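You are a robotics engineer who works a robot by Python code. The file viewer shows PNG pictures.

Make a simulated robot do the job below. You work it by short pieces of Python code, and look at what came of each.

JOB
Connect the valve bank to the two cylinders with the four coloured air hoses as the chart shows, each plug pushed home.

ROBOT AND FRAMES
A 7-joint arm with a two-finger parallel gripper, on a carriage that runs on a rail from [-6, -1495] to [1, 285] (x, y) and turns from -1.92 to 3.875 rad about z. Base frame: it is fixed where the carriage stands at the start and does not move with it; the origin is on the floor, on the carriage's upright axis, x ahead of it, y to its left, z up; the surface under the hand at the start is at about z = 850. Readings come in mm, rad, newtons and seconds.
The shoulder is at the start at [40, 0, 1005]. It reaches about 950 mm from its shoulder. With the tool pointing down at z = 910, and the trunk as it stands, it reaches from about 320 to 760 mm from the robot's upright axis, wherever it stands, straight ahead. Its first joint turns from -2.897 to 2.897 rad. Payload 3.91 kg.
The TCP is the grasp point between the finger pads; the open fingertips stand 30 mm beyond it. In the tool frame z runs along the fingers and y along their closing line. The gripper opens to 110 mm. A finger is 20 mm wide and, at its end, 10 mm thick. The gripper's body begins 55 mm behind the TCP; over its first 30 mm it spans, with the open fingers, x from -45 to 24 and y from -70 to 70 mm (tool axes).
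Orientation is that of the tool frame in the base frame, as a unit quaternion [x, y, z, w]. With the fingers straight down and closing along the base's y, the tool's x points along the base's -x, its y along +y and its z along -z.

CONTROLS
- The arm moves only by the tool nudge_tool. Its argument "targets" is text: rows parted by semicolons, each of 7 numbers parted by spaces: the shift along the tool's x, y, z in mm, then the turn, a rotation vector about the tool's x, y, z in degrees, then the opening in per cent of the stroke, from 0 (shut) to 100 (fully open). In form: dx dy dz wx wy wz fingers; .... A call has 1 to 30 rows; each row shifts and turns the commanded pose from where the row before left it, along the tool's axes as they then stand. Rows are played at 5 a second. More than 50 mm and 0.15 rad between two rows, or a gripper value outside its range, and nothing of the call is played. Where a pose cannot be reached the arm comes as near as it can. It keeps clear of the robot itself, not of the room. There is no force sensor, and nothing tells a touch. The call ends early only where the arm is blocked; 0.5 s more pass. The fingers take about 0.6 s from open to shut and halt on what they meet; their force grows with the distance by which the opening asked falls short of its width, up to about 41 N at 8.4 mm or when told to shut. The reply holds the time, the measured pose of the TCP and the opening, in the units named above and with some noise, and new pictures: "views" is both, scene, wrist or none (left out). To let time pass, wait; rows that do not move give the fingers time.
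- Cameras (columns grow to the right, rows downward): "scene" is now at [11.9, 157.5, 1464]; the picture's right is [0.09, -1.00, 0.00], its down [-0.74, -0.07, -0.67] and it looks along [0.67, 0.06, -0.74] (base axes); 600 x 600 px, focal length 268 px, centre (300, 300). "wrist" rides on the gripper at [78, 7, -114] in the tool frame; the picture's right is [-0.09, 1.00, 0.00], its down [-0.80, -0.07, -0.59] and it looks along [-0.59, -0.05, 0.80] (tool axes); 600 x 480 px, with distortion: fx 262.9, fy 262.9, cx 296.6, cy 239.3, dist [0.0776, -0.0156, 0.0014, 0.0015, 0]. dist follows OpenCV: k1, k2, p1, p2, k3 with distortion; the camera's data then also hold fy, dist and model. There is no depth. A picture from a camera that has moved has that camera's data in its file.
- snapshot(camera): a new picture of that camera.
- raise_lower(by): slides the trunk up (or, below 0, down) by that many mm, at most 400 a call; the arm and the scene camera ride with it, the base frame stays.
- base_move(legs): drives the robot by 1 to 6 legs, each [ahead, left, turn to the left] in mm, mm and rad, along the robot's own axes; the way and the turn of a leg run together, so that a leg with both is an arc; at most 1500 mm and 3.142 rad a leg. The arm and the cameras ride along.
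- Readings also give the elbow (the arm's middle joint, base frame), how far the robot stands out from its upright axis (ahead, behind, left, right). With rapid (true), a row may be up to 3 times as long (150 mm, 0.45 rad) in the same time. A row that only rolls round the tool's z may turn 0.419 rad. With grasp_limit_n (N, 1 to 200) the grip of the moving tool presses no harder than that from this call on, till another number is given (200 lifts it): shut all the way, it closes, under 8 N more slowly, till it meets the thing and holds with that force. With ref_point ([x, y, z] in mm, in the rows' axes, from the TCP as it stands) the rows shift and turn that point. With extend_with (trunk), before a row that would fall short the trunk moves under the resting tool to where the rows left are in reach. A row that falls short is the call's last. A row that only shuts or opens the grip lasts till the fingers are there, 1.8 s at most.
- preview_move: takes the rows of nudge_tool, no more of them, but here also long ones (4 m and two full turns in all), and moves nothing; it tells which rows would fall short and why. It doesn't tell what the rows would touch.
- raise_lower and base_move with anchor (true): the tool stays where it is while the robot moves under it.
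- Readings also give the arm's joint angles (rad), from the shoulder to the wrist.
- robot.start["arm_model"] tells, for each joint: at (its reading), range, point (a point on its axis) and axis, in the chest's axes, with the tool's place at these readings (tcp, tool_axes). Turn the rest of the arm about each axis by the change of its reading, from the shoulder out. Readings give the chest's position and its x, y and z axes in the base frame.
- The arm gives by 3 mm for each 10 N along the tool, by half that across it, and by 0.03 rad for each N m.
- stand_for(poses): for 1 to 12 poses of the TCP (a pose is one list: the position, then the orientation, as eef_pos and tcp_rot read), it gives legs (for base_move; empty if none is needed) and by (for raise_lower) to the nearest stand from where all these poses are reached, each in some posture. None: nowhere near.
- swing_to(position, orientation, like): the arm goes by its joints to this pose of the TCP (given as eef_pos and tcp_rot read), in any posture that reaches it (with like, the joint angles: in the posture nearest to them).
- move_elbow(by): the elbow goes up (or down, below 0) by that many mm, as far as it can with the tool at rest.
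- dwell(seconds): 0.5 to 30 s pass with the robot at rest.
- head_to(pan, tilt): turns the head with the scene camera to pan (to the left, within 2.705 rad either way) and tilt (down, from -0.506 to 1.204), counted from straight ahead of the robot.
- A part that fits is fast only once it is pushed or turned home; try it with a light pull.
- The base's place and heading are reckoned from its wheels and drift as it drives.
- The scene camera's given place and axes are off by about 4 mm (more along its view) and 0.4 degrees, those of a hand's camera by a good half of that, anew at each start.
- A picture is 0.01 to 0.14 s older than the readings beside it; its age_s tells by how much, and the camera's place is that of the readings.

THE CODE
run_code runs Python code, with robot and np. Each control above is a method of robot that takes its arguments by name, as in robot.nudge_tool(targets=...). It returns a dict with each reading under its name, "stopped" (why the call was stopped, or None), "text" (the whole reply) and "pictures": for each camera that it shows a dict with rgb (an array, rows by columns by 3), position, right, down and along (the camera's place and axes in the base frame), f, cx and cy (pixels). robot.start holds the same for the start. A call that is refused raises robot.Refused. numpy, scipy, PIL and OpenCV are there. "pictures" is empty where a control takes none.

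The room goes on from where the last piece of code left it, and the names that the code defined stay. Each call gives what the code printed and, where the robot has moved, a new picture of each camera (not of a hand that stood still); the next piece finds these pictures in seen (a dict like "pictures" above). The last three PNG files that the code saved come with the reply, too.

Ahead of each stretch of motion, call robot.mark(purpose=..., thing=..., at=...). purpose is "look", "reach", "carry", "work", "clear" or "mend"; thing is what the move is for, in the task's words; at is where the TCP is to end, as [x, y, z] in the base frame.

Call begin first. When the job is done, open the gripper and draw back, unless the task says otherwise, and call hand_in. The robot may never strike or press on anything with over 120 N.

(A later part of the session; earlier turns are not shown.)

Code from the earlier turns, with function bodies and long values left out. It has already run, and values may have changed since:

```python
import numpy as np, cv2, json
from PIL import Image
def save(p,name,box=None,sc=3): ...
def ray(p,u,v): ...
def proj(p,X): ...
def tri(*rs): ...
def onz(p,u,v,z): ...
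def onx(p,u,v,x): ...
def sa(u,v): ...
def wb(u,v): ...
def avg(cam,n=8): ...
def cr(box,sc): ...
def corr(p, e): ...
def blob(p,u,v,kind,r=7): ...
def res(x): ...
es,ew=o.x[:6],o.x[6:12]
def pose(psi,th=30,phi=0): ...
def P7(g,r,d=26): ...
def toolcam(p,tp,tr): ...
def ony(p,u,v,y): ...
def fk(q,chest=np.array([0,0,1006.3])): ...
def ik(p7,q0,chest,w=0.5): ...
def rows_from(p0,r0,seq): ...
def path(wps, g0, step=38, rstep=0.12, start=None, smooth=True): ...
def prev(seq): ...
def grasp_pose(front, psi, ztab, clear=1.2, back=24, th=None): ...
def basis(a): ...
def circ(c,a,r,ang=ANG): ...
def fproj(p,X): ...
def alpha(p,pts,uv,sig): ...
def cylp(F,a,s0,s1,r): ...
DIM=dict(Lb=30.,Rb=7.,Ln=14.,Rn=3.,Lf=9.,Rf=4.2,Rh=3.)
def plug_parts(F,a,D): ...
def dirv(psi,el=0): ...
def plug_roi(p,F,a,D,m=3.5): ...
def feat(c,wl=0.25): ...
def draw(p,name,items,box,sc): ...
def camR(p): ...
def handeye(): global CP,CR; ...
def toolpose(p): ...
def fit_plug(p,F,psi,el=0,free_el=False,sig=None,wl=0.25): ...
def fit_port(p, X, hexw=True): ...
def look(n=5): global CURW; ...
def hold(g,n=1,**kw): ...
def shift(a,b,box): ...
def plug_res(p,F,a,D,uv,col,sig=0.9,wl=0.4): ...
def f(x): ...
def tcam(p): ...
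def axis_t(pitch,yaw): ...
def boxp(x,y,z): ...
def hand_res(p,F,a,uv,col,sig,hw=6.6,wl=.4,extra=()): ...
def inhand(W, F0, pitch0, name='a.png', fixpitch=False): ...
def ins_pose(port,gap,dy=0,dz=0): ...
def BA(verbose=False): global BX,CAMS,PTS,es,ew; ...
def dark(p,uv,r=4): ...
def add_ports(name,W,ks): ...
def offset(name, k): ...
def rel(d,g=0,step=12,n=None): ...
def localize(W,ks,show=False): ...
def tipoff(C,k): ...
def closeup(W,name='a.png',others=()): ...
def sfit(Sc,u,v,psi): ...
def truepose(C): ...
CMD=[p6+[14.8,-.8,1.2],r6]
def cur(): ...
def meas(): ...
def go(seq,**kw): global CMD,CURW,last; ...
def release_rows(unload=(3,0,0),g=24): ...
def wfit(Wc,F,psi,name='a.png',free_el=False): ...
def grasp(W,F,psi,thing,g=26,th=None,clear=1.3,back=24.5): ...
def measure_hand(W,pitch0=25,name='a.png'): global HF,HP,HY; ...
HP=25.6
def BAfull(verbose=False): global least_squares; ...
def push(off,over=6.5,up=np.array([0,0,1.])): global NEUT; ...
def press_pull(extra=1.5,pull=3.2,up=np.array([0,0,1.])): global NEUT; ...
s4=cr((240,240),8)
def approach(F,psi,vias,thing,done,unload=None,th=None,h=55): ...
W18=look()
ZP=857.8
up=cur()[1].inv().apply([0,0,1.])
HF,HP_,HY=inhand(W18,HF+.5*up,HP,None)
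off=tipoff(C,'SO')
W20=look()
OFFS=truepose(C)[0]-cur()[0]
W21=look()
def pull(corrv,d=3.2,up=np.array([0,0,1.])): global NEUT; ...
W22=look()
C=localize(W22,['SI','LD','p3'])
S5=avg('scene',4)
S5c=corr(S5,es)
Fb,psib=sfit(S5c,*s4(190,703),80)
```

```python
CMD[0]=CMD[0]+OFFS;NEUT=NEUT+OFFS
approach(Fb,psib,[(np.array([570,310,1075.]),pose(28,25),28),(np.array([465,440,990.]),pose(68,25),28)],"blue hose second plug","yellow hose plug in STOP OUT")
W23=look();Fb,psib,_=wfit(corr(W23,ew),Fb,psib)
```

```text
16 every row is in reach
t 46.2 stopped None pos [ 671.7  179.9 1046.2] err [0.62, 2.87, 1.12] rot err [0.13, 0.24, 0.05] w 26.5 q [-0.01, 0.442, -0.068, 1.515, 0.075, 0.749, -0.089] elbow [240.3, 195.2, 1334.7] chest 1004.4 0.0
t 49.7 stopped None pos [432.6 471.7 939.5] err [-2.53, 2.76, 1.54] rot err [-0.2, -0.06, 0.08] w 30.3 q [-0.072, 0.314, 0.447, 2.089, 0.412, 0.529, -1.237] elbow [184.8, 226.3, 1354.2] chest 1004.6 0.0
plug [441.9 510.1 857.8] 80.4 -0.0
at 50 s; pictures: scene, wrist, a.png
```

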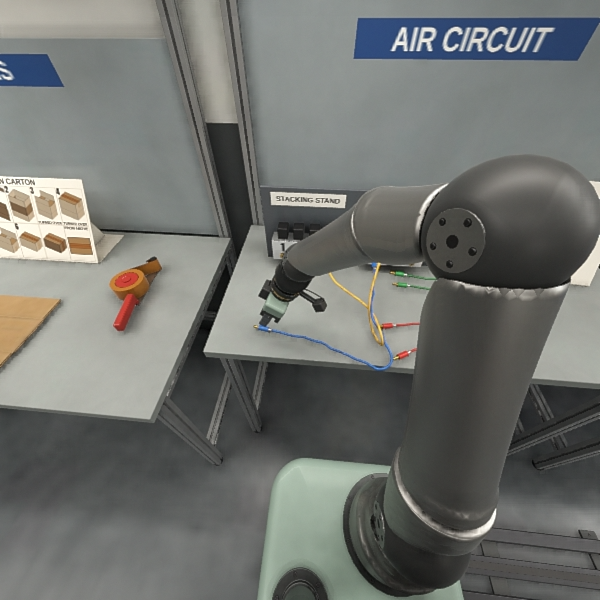

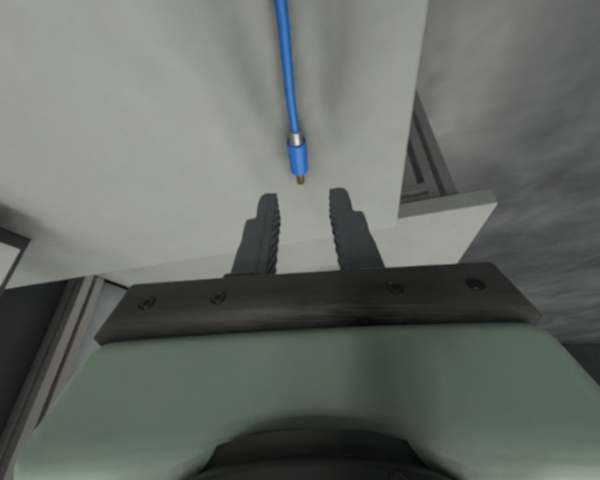

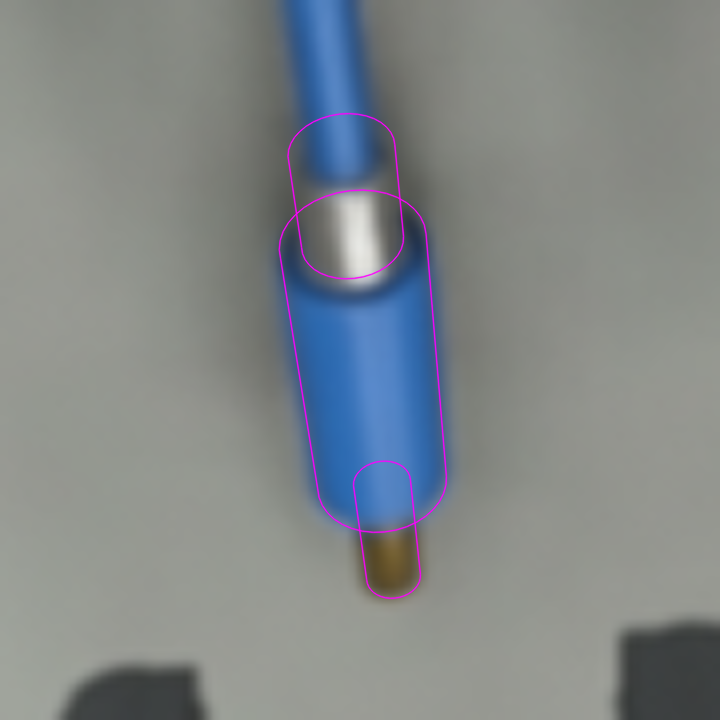

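```python
CMD[0]=CMD[0]-OFFS;print(meas()[0]-cur()[0])
grasp(W23,Fb,psib,"blue hose second plug",clear=1.2)
W24=look();measure_hand(W24)
```

```text
[-3.1 -0.5  1.9]
t 51.5 stopped None pos [439.5 481.2 883.6] err [-0.96, -1.04, 1.66] rot err [-0.01, -0.0, 0.05] w 12.5 q [-0.108, 0.452, 0.429, 2.091, 0.426, 0.4, -1.3] elbow [235.0, 233.9, 1332.1] chest 1004.7 0.0
in hand F [-14.73, -0.12, 35.12] tip [-27.47, -0.21, 41.38] pitch 26.1 yaw -0.4 slide 0.08
at 52 s; pictures: scene, wrist, a.png
```

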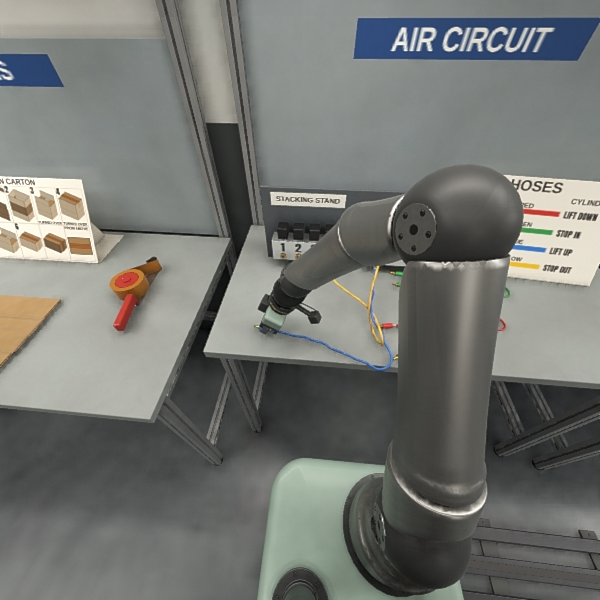

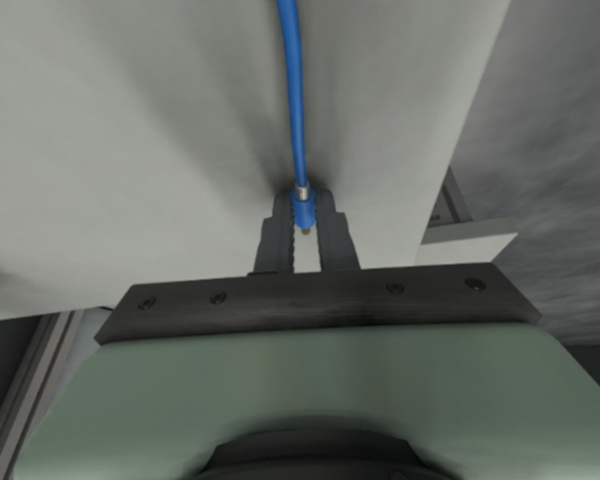

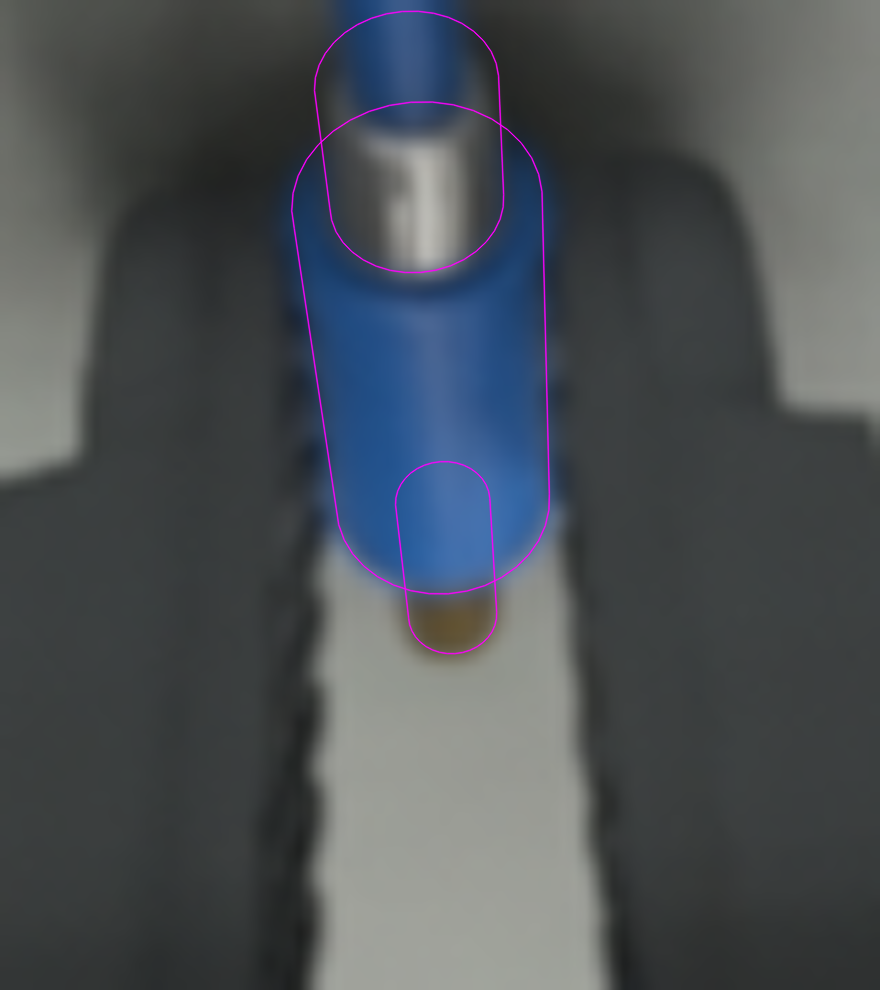

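```python
HP=25.7
ip,ir=ins_pose(PTS['p3'],20,dz=.3)
p0,r0=cur()
seq=path([(p0+[8,0,32],pose(76,25),0),(np.array([530,445,940.]),pose(40,25),0),(np.array([605,382,932.]),pose(6,25.5),0),(ip,ir,0)],0,step=26,rstep=.11);prev(seq)
robot.mark(purpose="carry",thing="blue hose plug to valve port 3",at=ip.tolist())
go(seq)
W25=look();C=localize(W25,['p1','p2','p3']);off=tipoff(C,'p3');print(off,truepose(C)[0]-cur()[0])
closeup(W25,others=[W24])
```

```text
16 every row is in reach
t 55.2 stopped None pos [634.1 371.8 932.2] err [-2.72, -0.81, 2.58] rot err [-0.24, -0.14, 0.19] w 12.8 q [-0.637, 0.578, -0.419, 1.703, 0.182, 0.475, 0.176] elbow [237.6, 324.0, 1303.5] chest 1004.7 0.0
loc corr [0.6, 0.42, -0.99, -0.03, 0.02, 0.01] res px [-0.1, -0.0, 0.1, -0.0, 0.0, 0.0]
[22.5  0.3 -2.2] [-2.6 -0.4  1.8]
at 55 s; pictures: scene, wrist, a.png
```

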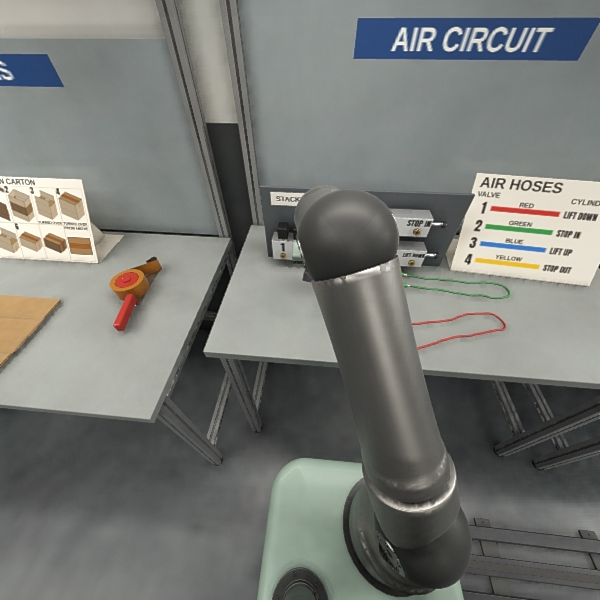

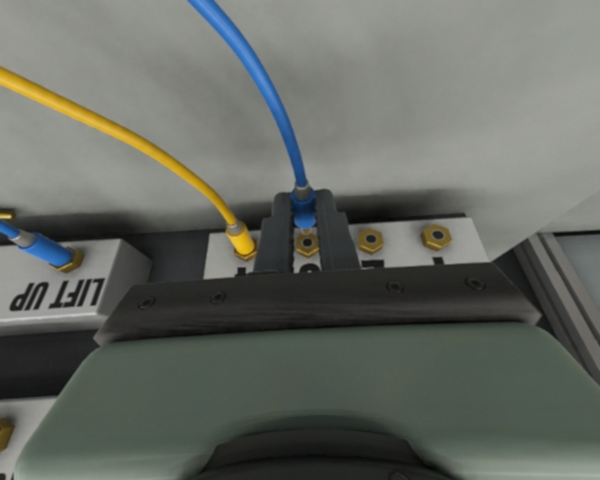

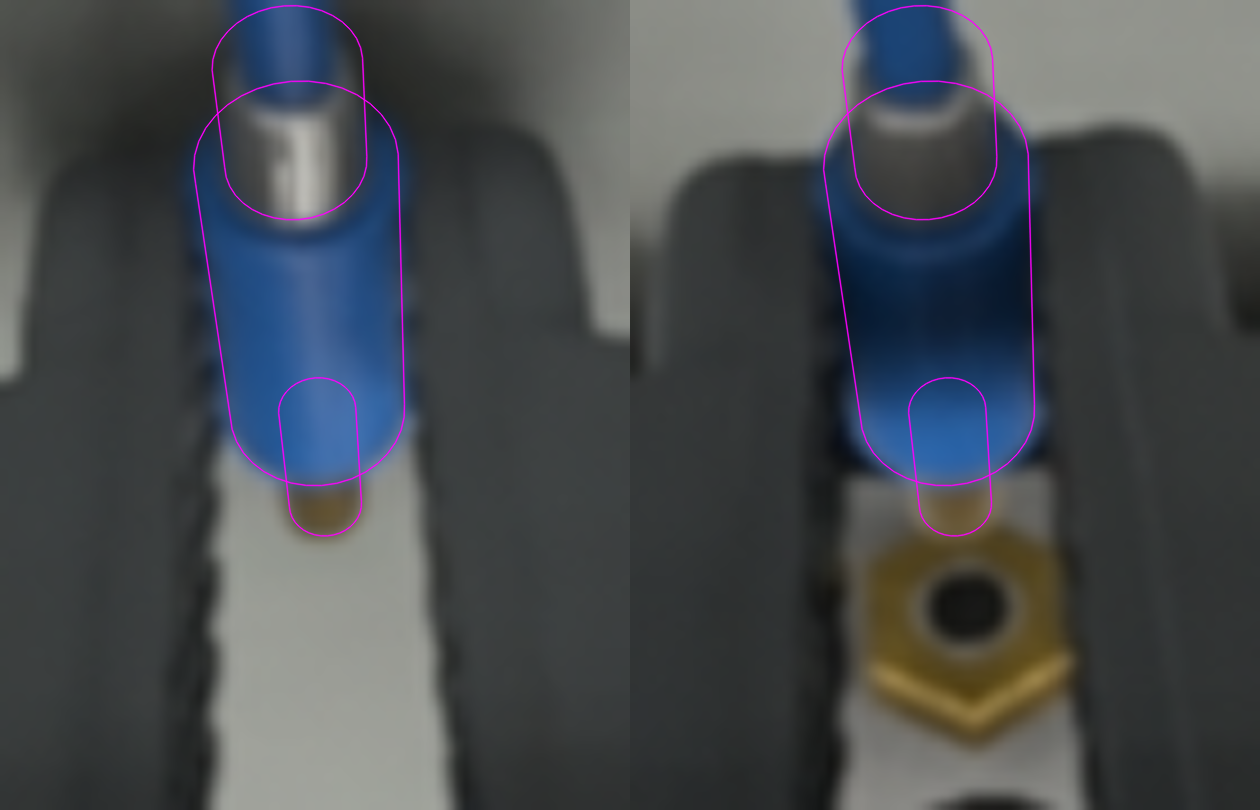

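```python
robot.mark(purpose="work",thing="blue hose plug into valve port 3",at=(cur()[0]+off+[14,0,0]).tolist())
go(rel(off+[-4.6,0,.4],step=7))
W26=look();C=localize(W26,['p1','p2']);off=tipoff(C,'p3');OFFS=truepose(C)[0]-cur()[0];print(off,OFFS)
def check(W,C,k):
    a=draw(tcam(W),None,plug_parts(HF,axis_t(HP,HY),DIM)[:3],(270,175,340,265),8);b=draw(C,None,[circ(PTS[k],np.array([1.,0,0]),3.7)],(270,175,340,265),8)
    Image.fromarray(np.hstack([a,b])).save('a.png')
check(W26,C,'p3')
```

```text
t 56.3 stopped None pos [653.6 371.2 929.6] err [-1.11, -1.75, 1.88] rot err [0.24, 0.02, 0.34] w 12.8 q [-0.595, 0.616, -0.393, 1.632, 0.199, 0.501, 0.155] elbow [250.8, 326.5, 1293.7] chest 1004.7 0.0
loc corr [0.17, 0.76, -0.17, 0.01, 0.0, 0.01] res px [-0.0, -0.0, 0.1, -0.0]
[3.2 0.  0. ] [-1.1 -0.7  1.5]
at 56 s; pictures: scene, wrist, a.png
```

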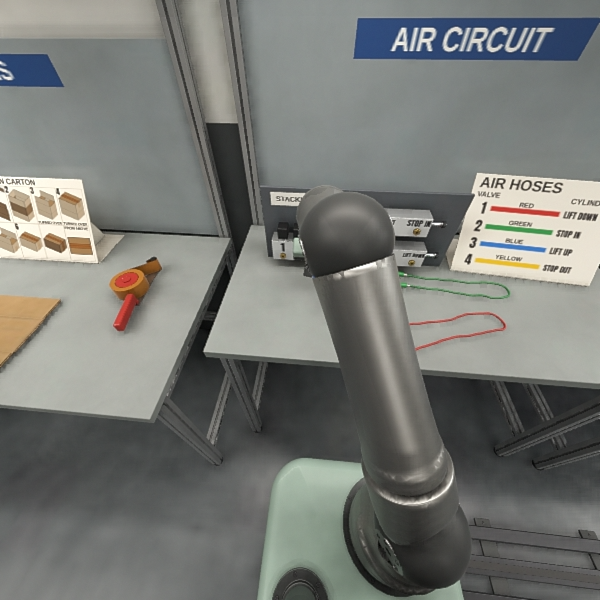

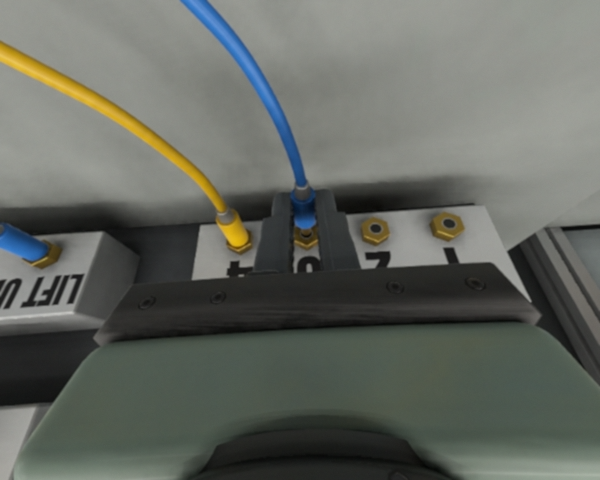

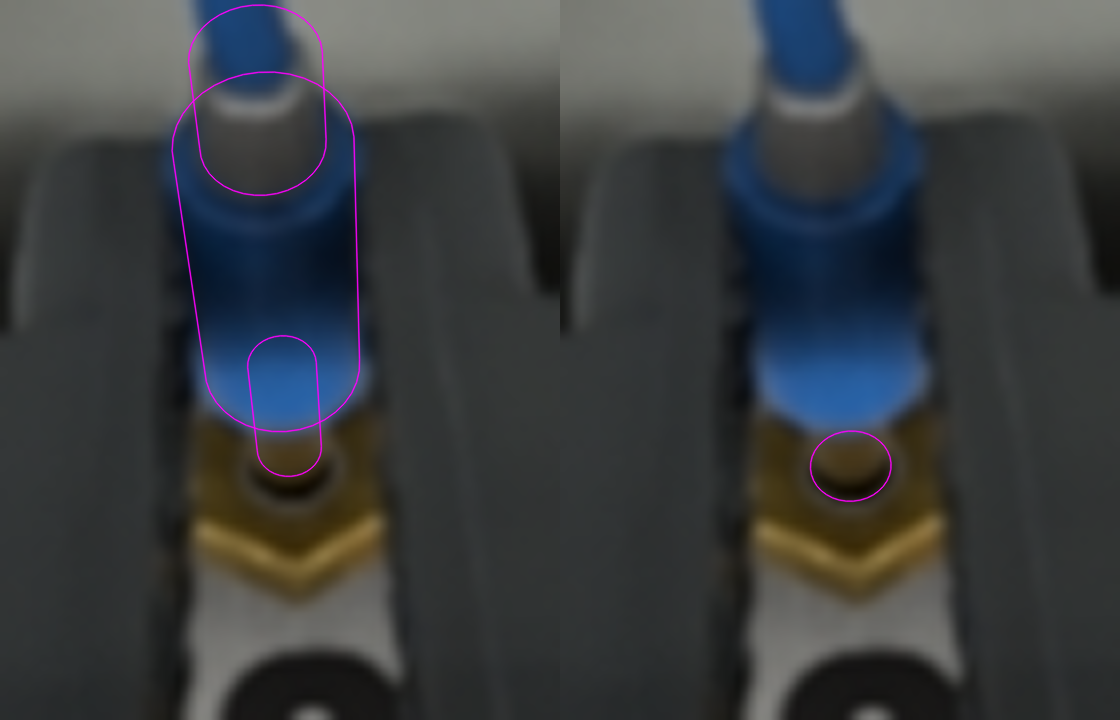

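```python
push(off+[0,0,.2],over=7.5)
W27=look();C=localize(W27,['p1','p2']);nc=truepose(C)[0]-OFFS-NEUT;print(tipoff(C,'p3'),nc);closeup(W27,others=[W26])
```

```text
t 58.0 stopped None pos [670.7 372.5 930.8] err [-8.34, -0.54, 4.46] rot err [0.23, 0.46, 0.04] w 12.8 q [-0.588, 0.667, -0.415, 1.548, 0.243, 0.555, 0.126] elbow [267.4, 333.6, 1280.7] chest 1004.4 0.0015
loc corr [0.7, 0.13, -0.89, -0.04, 0.01, -0.0] res px [-0.1, -0.1, 0.1, 0.1]
[-14.3   0.1  -0.6] [0.9 0.1 0.7]
at 58 s; pictures: scene, wrist, a.png
```

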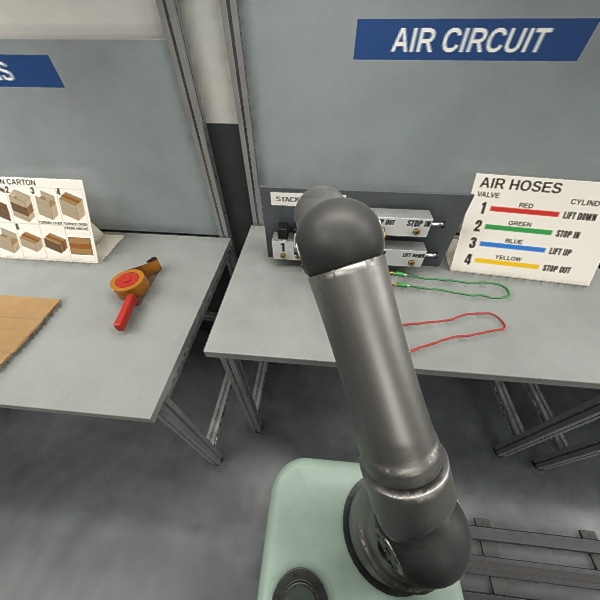

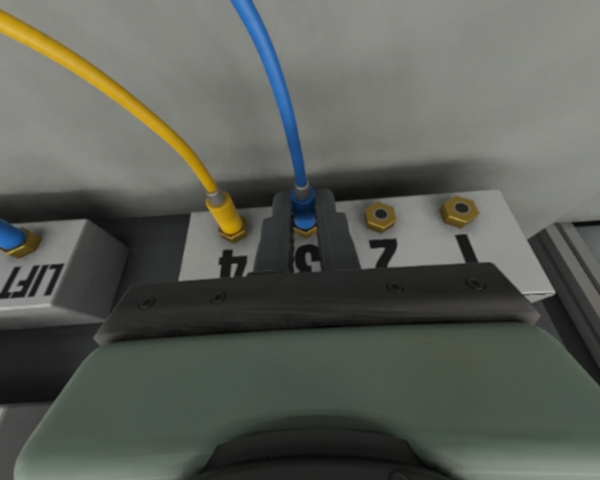

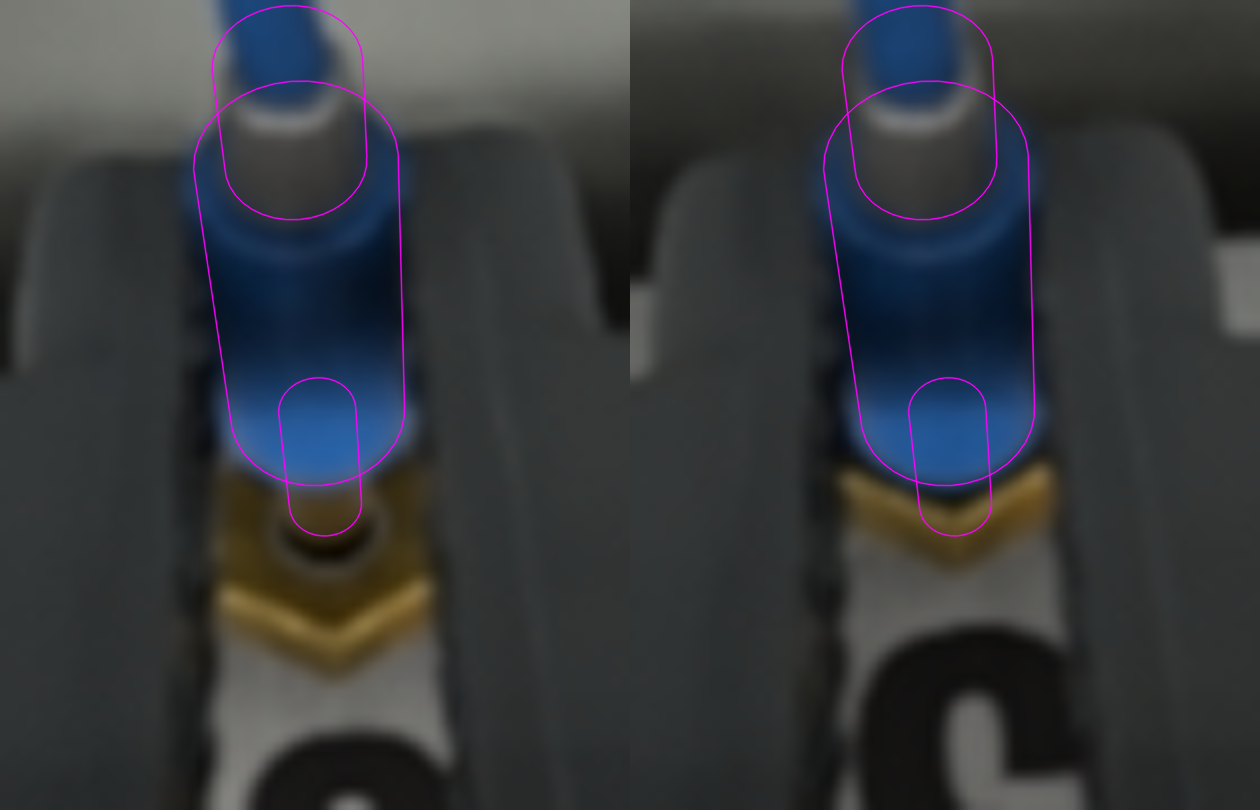

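```python
robot.mark(purpose="work",thing="light pull on blue plug in port 3",at=meas()[0].tolist())
pull(nc*.8)
W28=look();C=localize(W28,['p1','p2']);print(tipoff(C,'p3'));closeup(W28,others=[W27])
s5=cr((240,225),7)
print(sfit(S5c,*s5(1032,706),100),sfit(S5c,*s5(1143,908),112))
```

```text
t 58.8 stopped None pos [670.5 372.3 929.9] err [1.4, -0.81, 0.62] rot err [0.3, -0.25, 0.3] w 12.8 q [-0.592, 0.654, -0.414, 1.573, 0.243, 0.525, 0.12] elbow [263.6, 331.9, 1285.2] chest 1004.7 -0.0006
loc corr [0.32, 0.09, -0.09, -0.01, -0.0, 0.0] res px [-0.0, -0.0, 0.0, 0.0]
[-14.4   0.1  -0.6]
(array([474.4, 162.4, 856.9]), np.float64(101.70889706251792)) (array([381.8, 133. , 856.9]), np.float64(118.55405432898422))
at 59 s; pictures: scene, wrist, a.png
```

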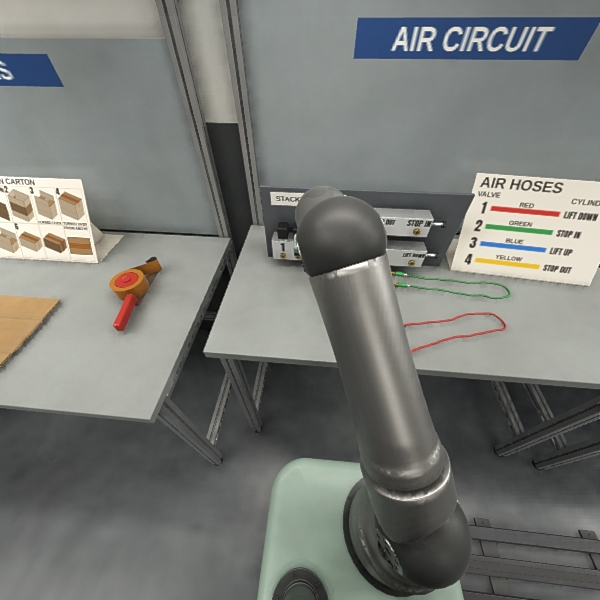

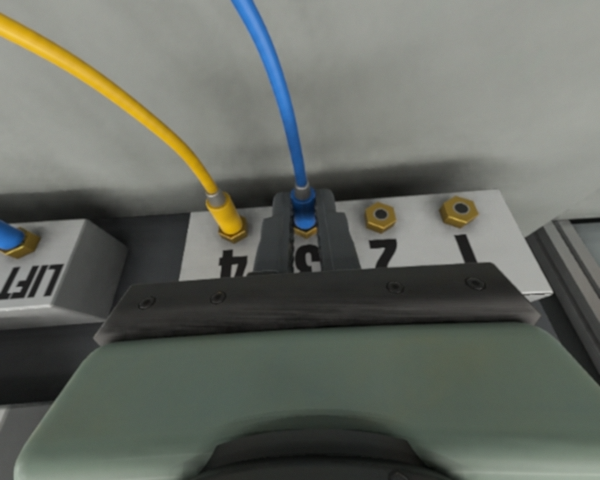

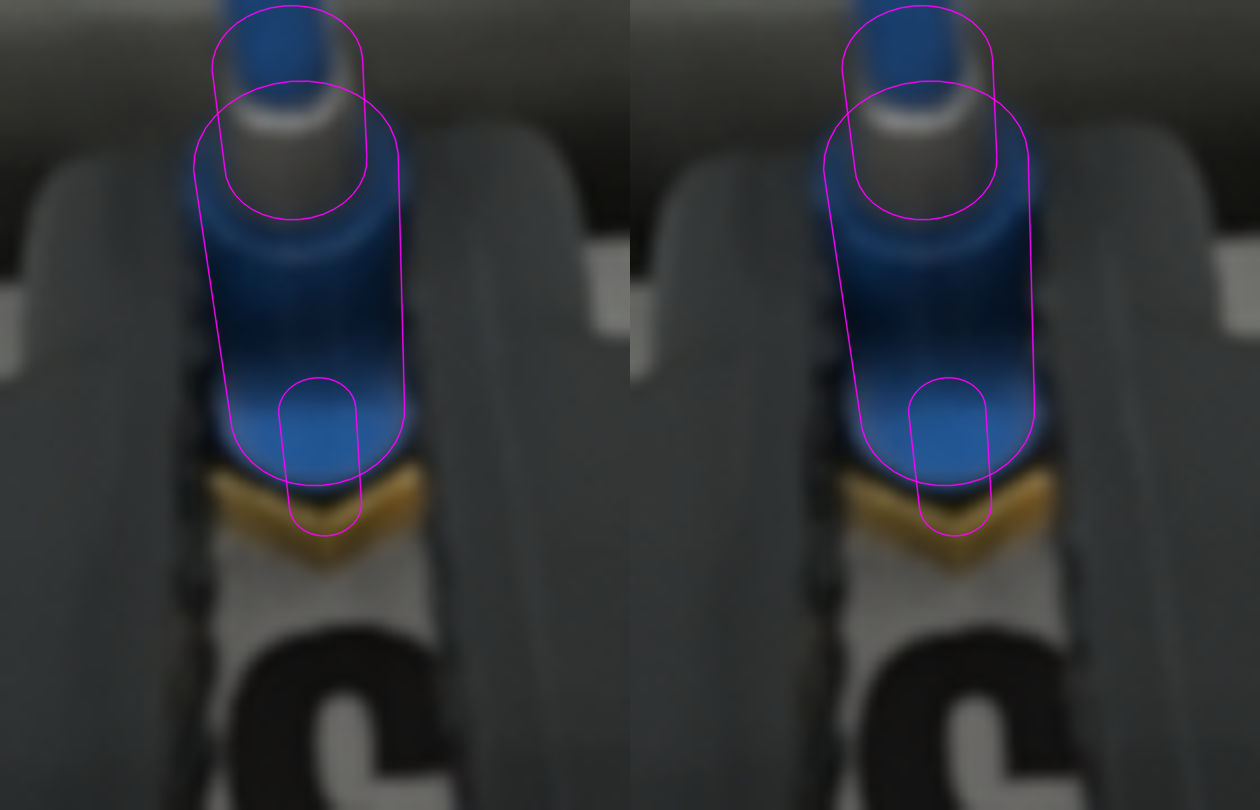

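```python
Fr,psir=np.array([474.4,162.4,ZP]),101.7
approach(Fr,psir,[(np.array([590,320,1050.]),pose(22,25),28),(np.array([510,190,1065.]),pose(68,25),28),(np.array([485,118,1015.]),pose(95,25),28)],"red hose plug","blue hose plug in port 3",h=80)
W29=look();Fr,psir,_=wfit(corr(W29,ew),Fr,psir)
```

```text
19 every row is in reach
t 59.5 stopped None pos [671.2 371.5 929.4] err [-1.14, -1.56, 0.88] rot err [0.21, 0.22, 0.31] w 27.0 q [-0.586, 0.66, -0.412, 1.562, 0.243, 0.541, 0.12] elbow [266.6, 327.3, 1283.2] chest 1004.8 0.0
t 63.8 stopped None pos [481.9 121.9 963. ] err [-0.65, -1.23, 0.12] rot err [0.12, 0.11, 0.12] w 30.9 q [0.168, 0.403, -0.213, 1.841, 0.48, 1.204, -2.391] elbow [219.5, 161.9, 1340.8] chest 1004.7 0.0001
plug [474.3 165.7 857.8] 100.4 -0.0
at 64 s; pictures: scene, wrist, a.png
```

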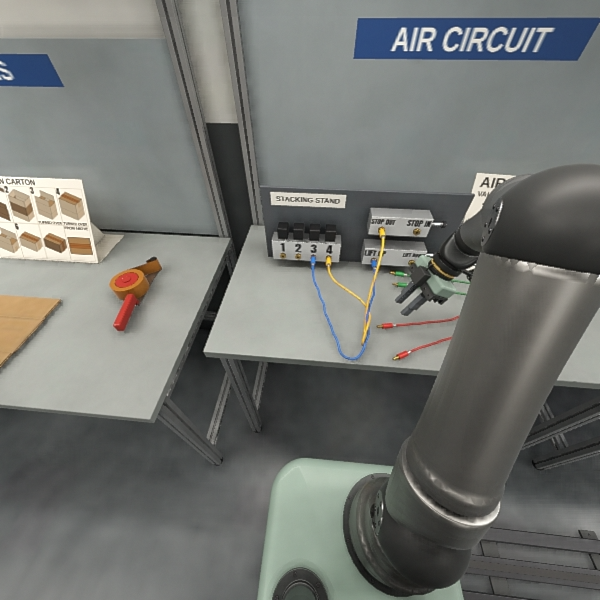

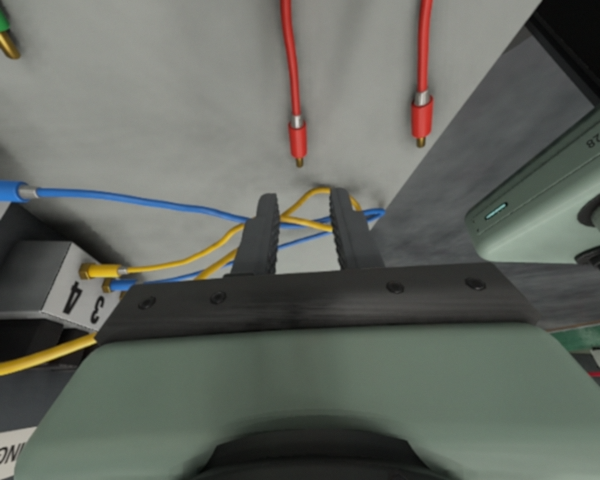

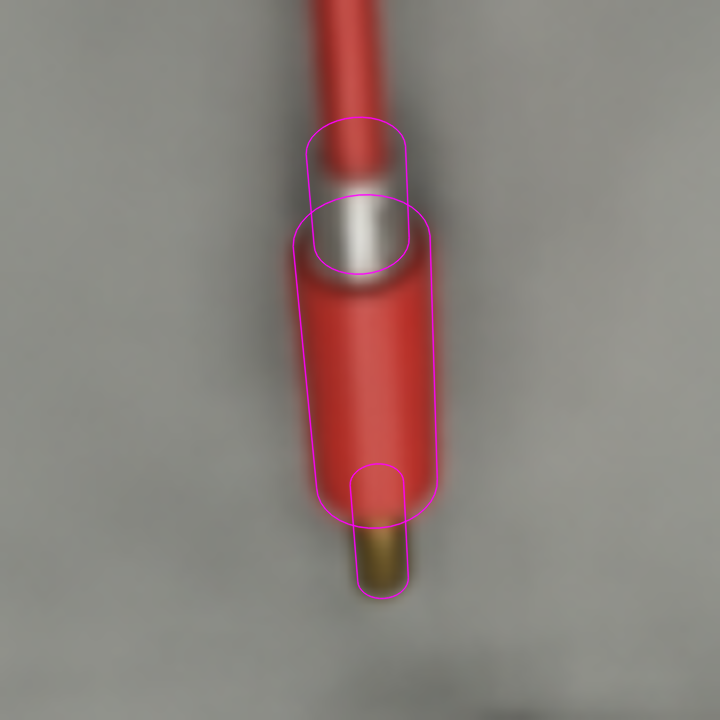

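```python
grasp(W29,Fr,psir,"red hose plug",clear=1.3)
W30=look();measure_hand(W30)
```

```text
t 65.9 stopped None pos [480.4 137.7 882.8] err [-0.21, -1.04, -0.19] rot err [0.07, 0.09, 0.18] w 12.5 q [0.178, 0.513, -0.166, 1.93, 0.552, 1.012, -2.456] elbow [254.5, 153.6, 1318.1] chest 1004.7 0.0
in hand F [-13.65, -0.02, 34.35] tip [-26.41, -0.07, 40.57] pitch 26.0 yaw -0.2 slide -1.24
at 66 s; pictures: scene, wrist, a.png
```

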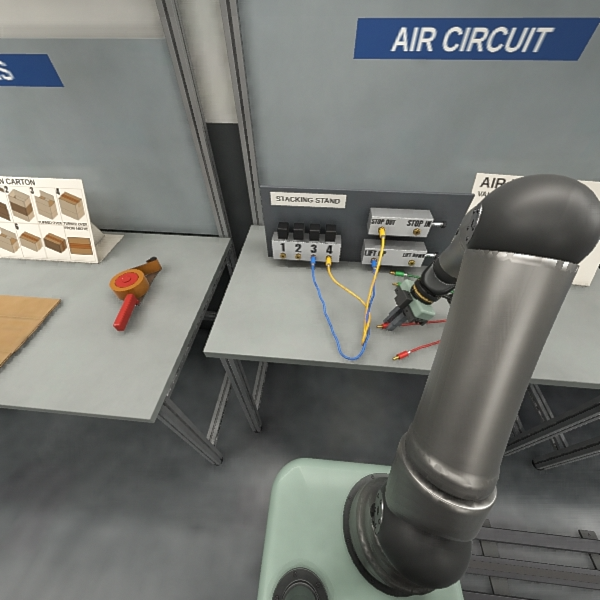

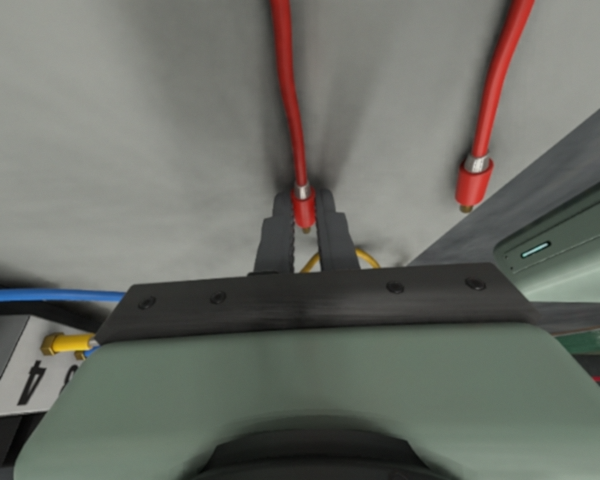

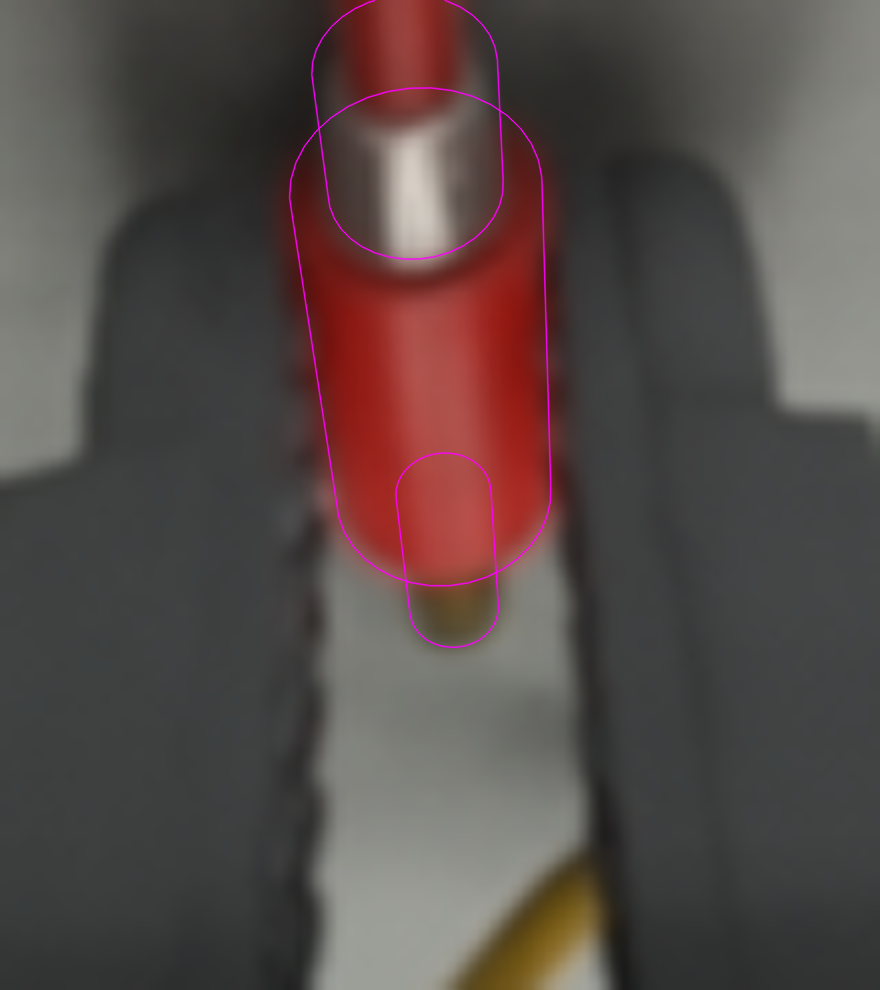

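```python
HP=25.6
ip,ir=ins_pose(PTS['LD'],20,dz=.3)
p0,r0=cur()
seq=path([(p0+[8,-2,32],pose(96,25),0),(np.array([555,108,940.]),pose(55,25),0),(np.array([608,66,933.]),pose(10,25.5),0),(ip,ir,0)],0,step=26,rstep=.115);prev(seq)
robot.mark(purpose="carry",thing="red hose plug to LIFT DOWN",at=ip.tolist())
go(seq)
W31=look();C=localize(W31,['LD']);off=tipoff(C,'LD');print(off,truepose(C)[0]-cur()[0])
closeup(W31,others=[W30])
```

```text
18 every row is in reach
t 69.9 stopped None pos [636.3  54.4 929.5] err [-0.28, -2.64, 0.35] rot err [0.05, -0.09, 0.17] w 12.5 q [-0.127, 0.592, -0.55, 1.726, 0.815, 0.592, -0.906] elbow [285.5, 209.0, 1300.6] chest 1005.0 -0.0001
loc corr [0.39, 0.82, 0.82, 0.01, -0.03, 0.02] res px [0.0, 0.0]
[19.9  2.3 -1.6] [ 0.  -2.5  1.2]
at 70 s; pictures: scene, wrist, a.png
```

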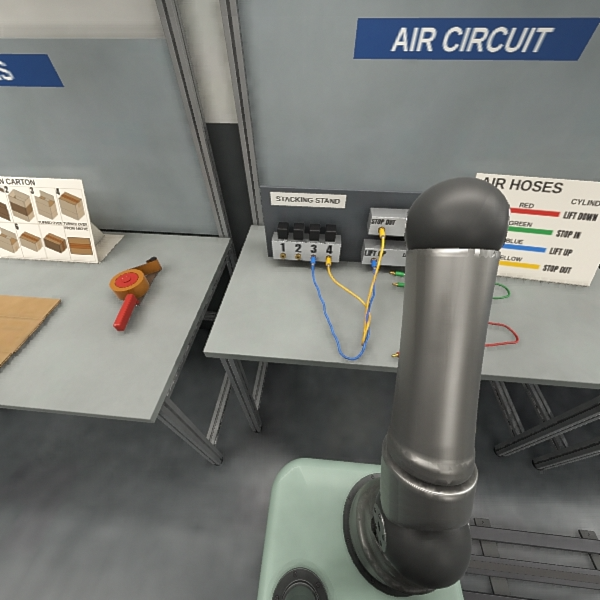

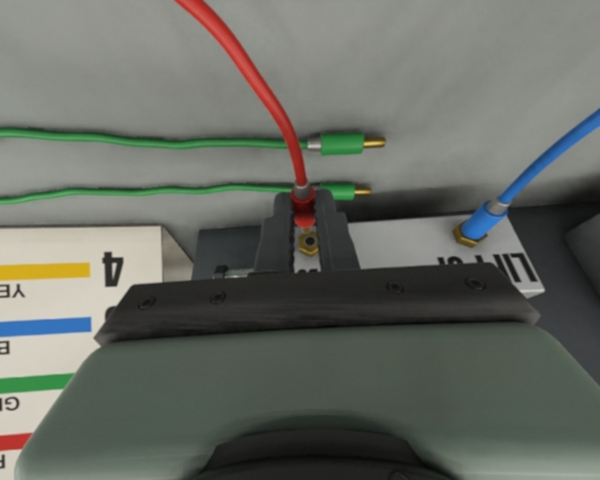

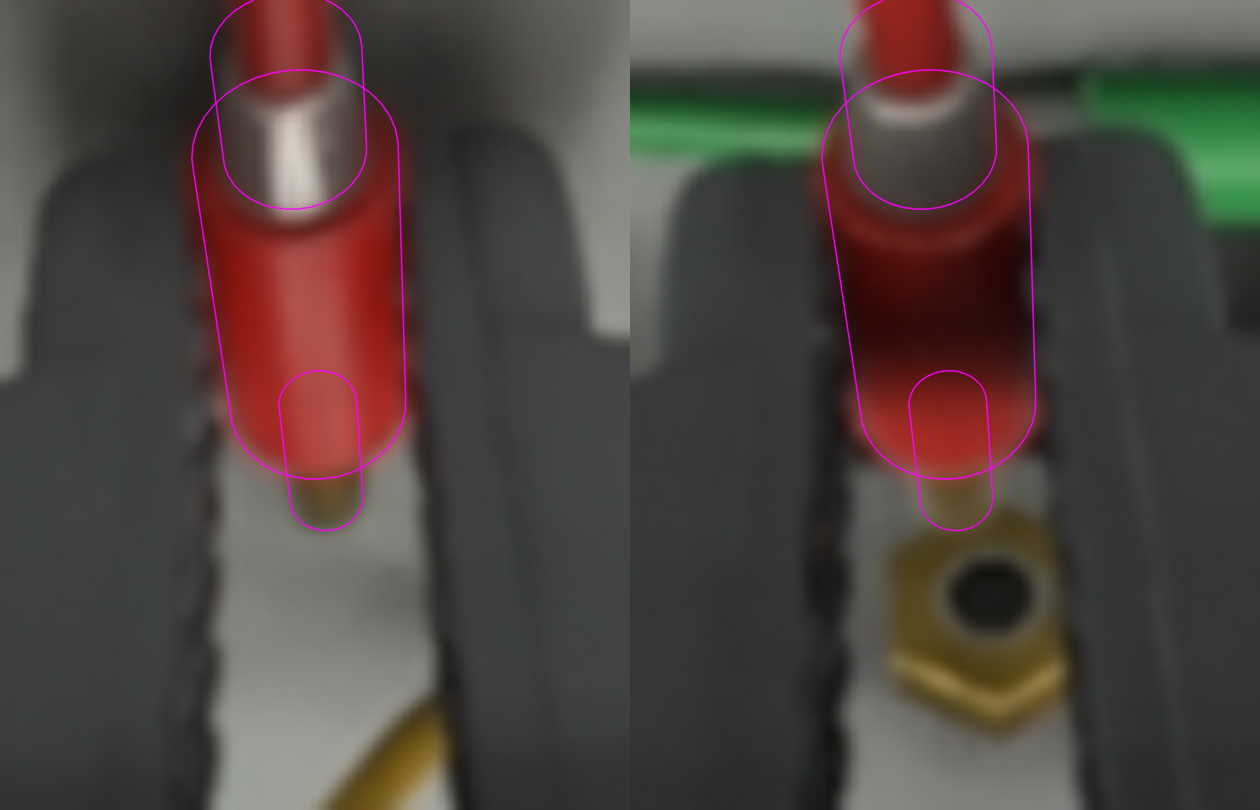

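```python
from scipy.ndimage import map_coordinates
def track(Cref,W,k,zr=(5.5,11),yr=5.5):
    # refine the camera of W against a reference view, on the top part of the fitting's face
    Wc=corr(W,ew);yy,zz=np.meshgrid(np.arange(-yr,yr,.25),np.arange(zr[0],zr[1],.25));m=zz<zr[1]-.5*np.abs(yy)
    X=PTS[k]+np.stack([0*yy[m],yy[m],zz[m]],1)
    def samp(C,X):
        q=fproj(C,X);v=map_coordinates(C['rgb'][...,:2].mean(2),[q[:,1],q[:,0]],order=3 if False else 1);return (v-v.mean())/v.std()
    ref=samp(Cref,X);best=min(((np.mean((samp(Wc,X+[0,dy,dz])-ref)**2),dy,dz) for dy in np.arange(-3,3.01,.1) for dz in np.arange(-3,3.01,.1)))
    print('track',np.round(best,2).tolist());return dict(Wc,position=Wc['position']-np.array([0,best[1],best[2]]))
C31=C
robot.mark(purpose="work",thing="red hose plug into LIFT DOWN",at=(cur()[0]+off+[14,0,0]).tolist())
go(rel(off+[-5,0,.4],step=7))
W32=look();C=track(C31,W32,'LD');off=tipoff(C,'LD');OFFS=truepose(C)[0]-cur()[0];print(off,OFFS);check(W32,C,'LD')
```

```text
t 70.9 stopped None pos [651.9  58.6 929.3] err [0.47, -0.78, 1.37] rot err [0.11, -0.09, 0.28] w 12.5 q [-0.131, 0.625, -0.55, 1.676, 0.808, 0.609, -0.874] elbow [291.0, 213.9, 1293.8] chest 1005.0 0.0
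track [0.09, 0.5, 0.5]
[ 4.4 -1.3 -0.3] [ 0.6 -1.2  1.1]
at 71 s; pictures: scene, wrist, a.png
```

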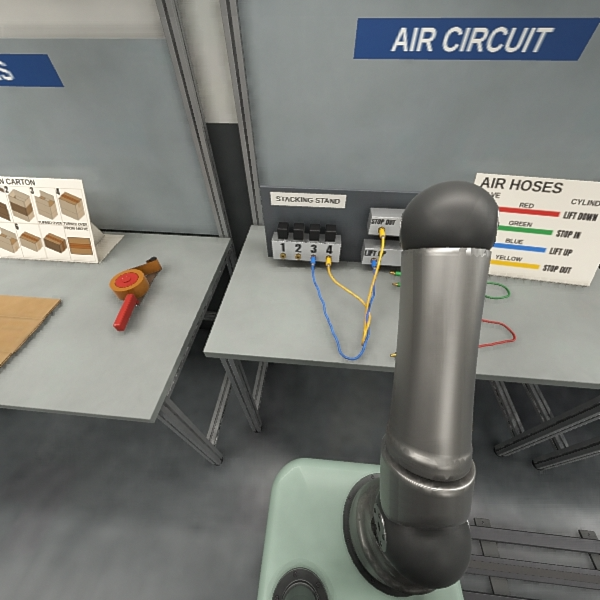

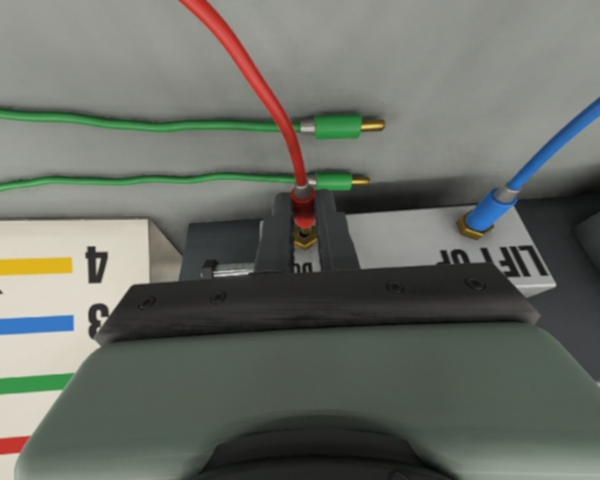

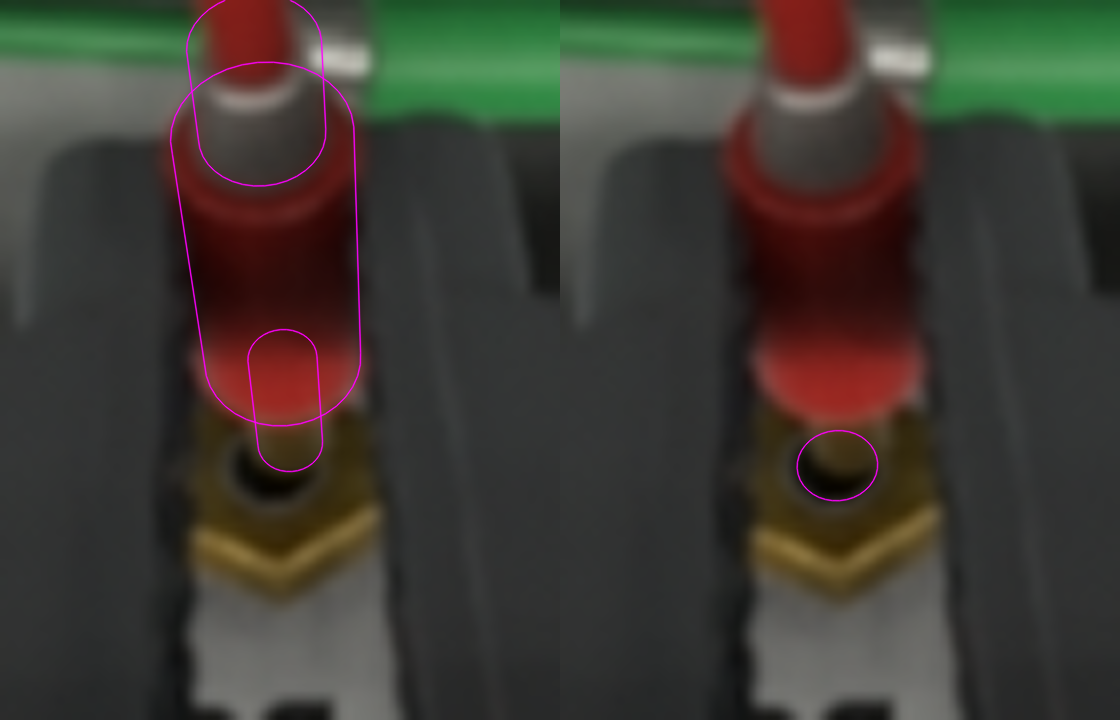

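```python
push(off+[0,-.1,.2],over=7.5)
W33=look();C=track(C31,W33,'LD',zr=(7.5,12.5));nc=truepose(C)[0]-OFFS-NEUT;print(tipoff(C,'LD'),nc);closeup(W33,others=[W32])
```

```text
t 75.3 stopped None pos [670.3  57.5 930.2] err [-6.69, -0.38, 4.1] rot err [0.32, 0.78, 0.45] w 12.5 q [-0.124, 0.679, -0.559, 1.581, 0.784, 0.667, -0.824] elbow [305.2, 211.4, 1278.1] chest 1004.8 0.0016
track [0.15, 1.3, 1.4]
[-13.5   0.1  -0. ] [ 0.3 -0.2  0.4]
at 75 s; pictures: scene, wrist, a.png
```

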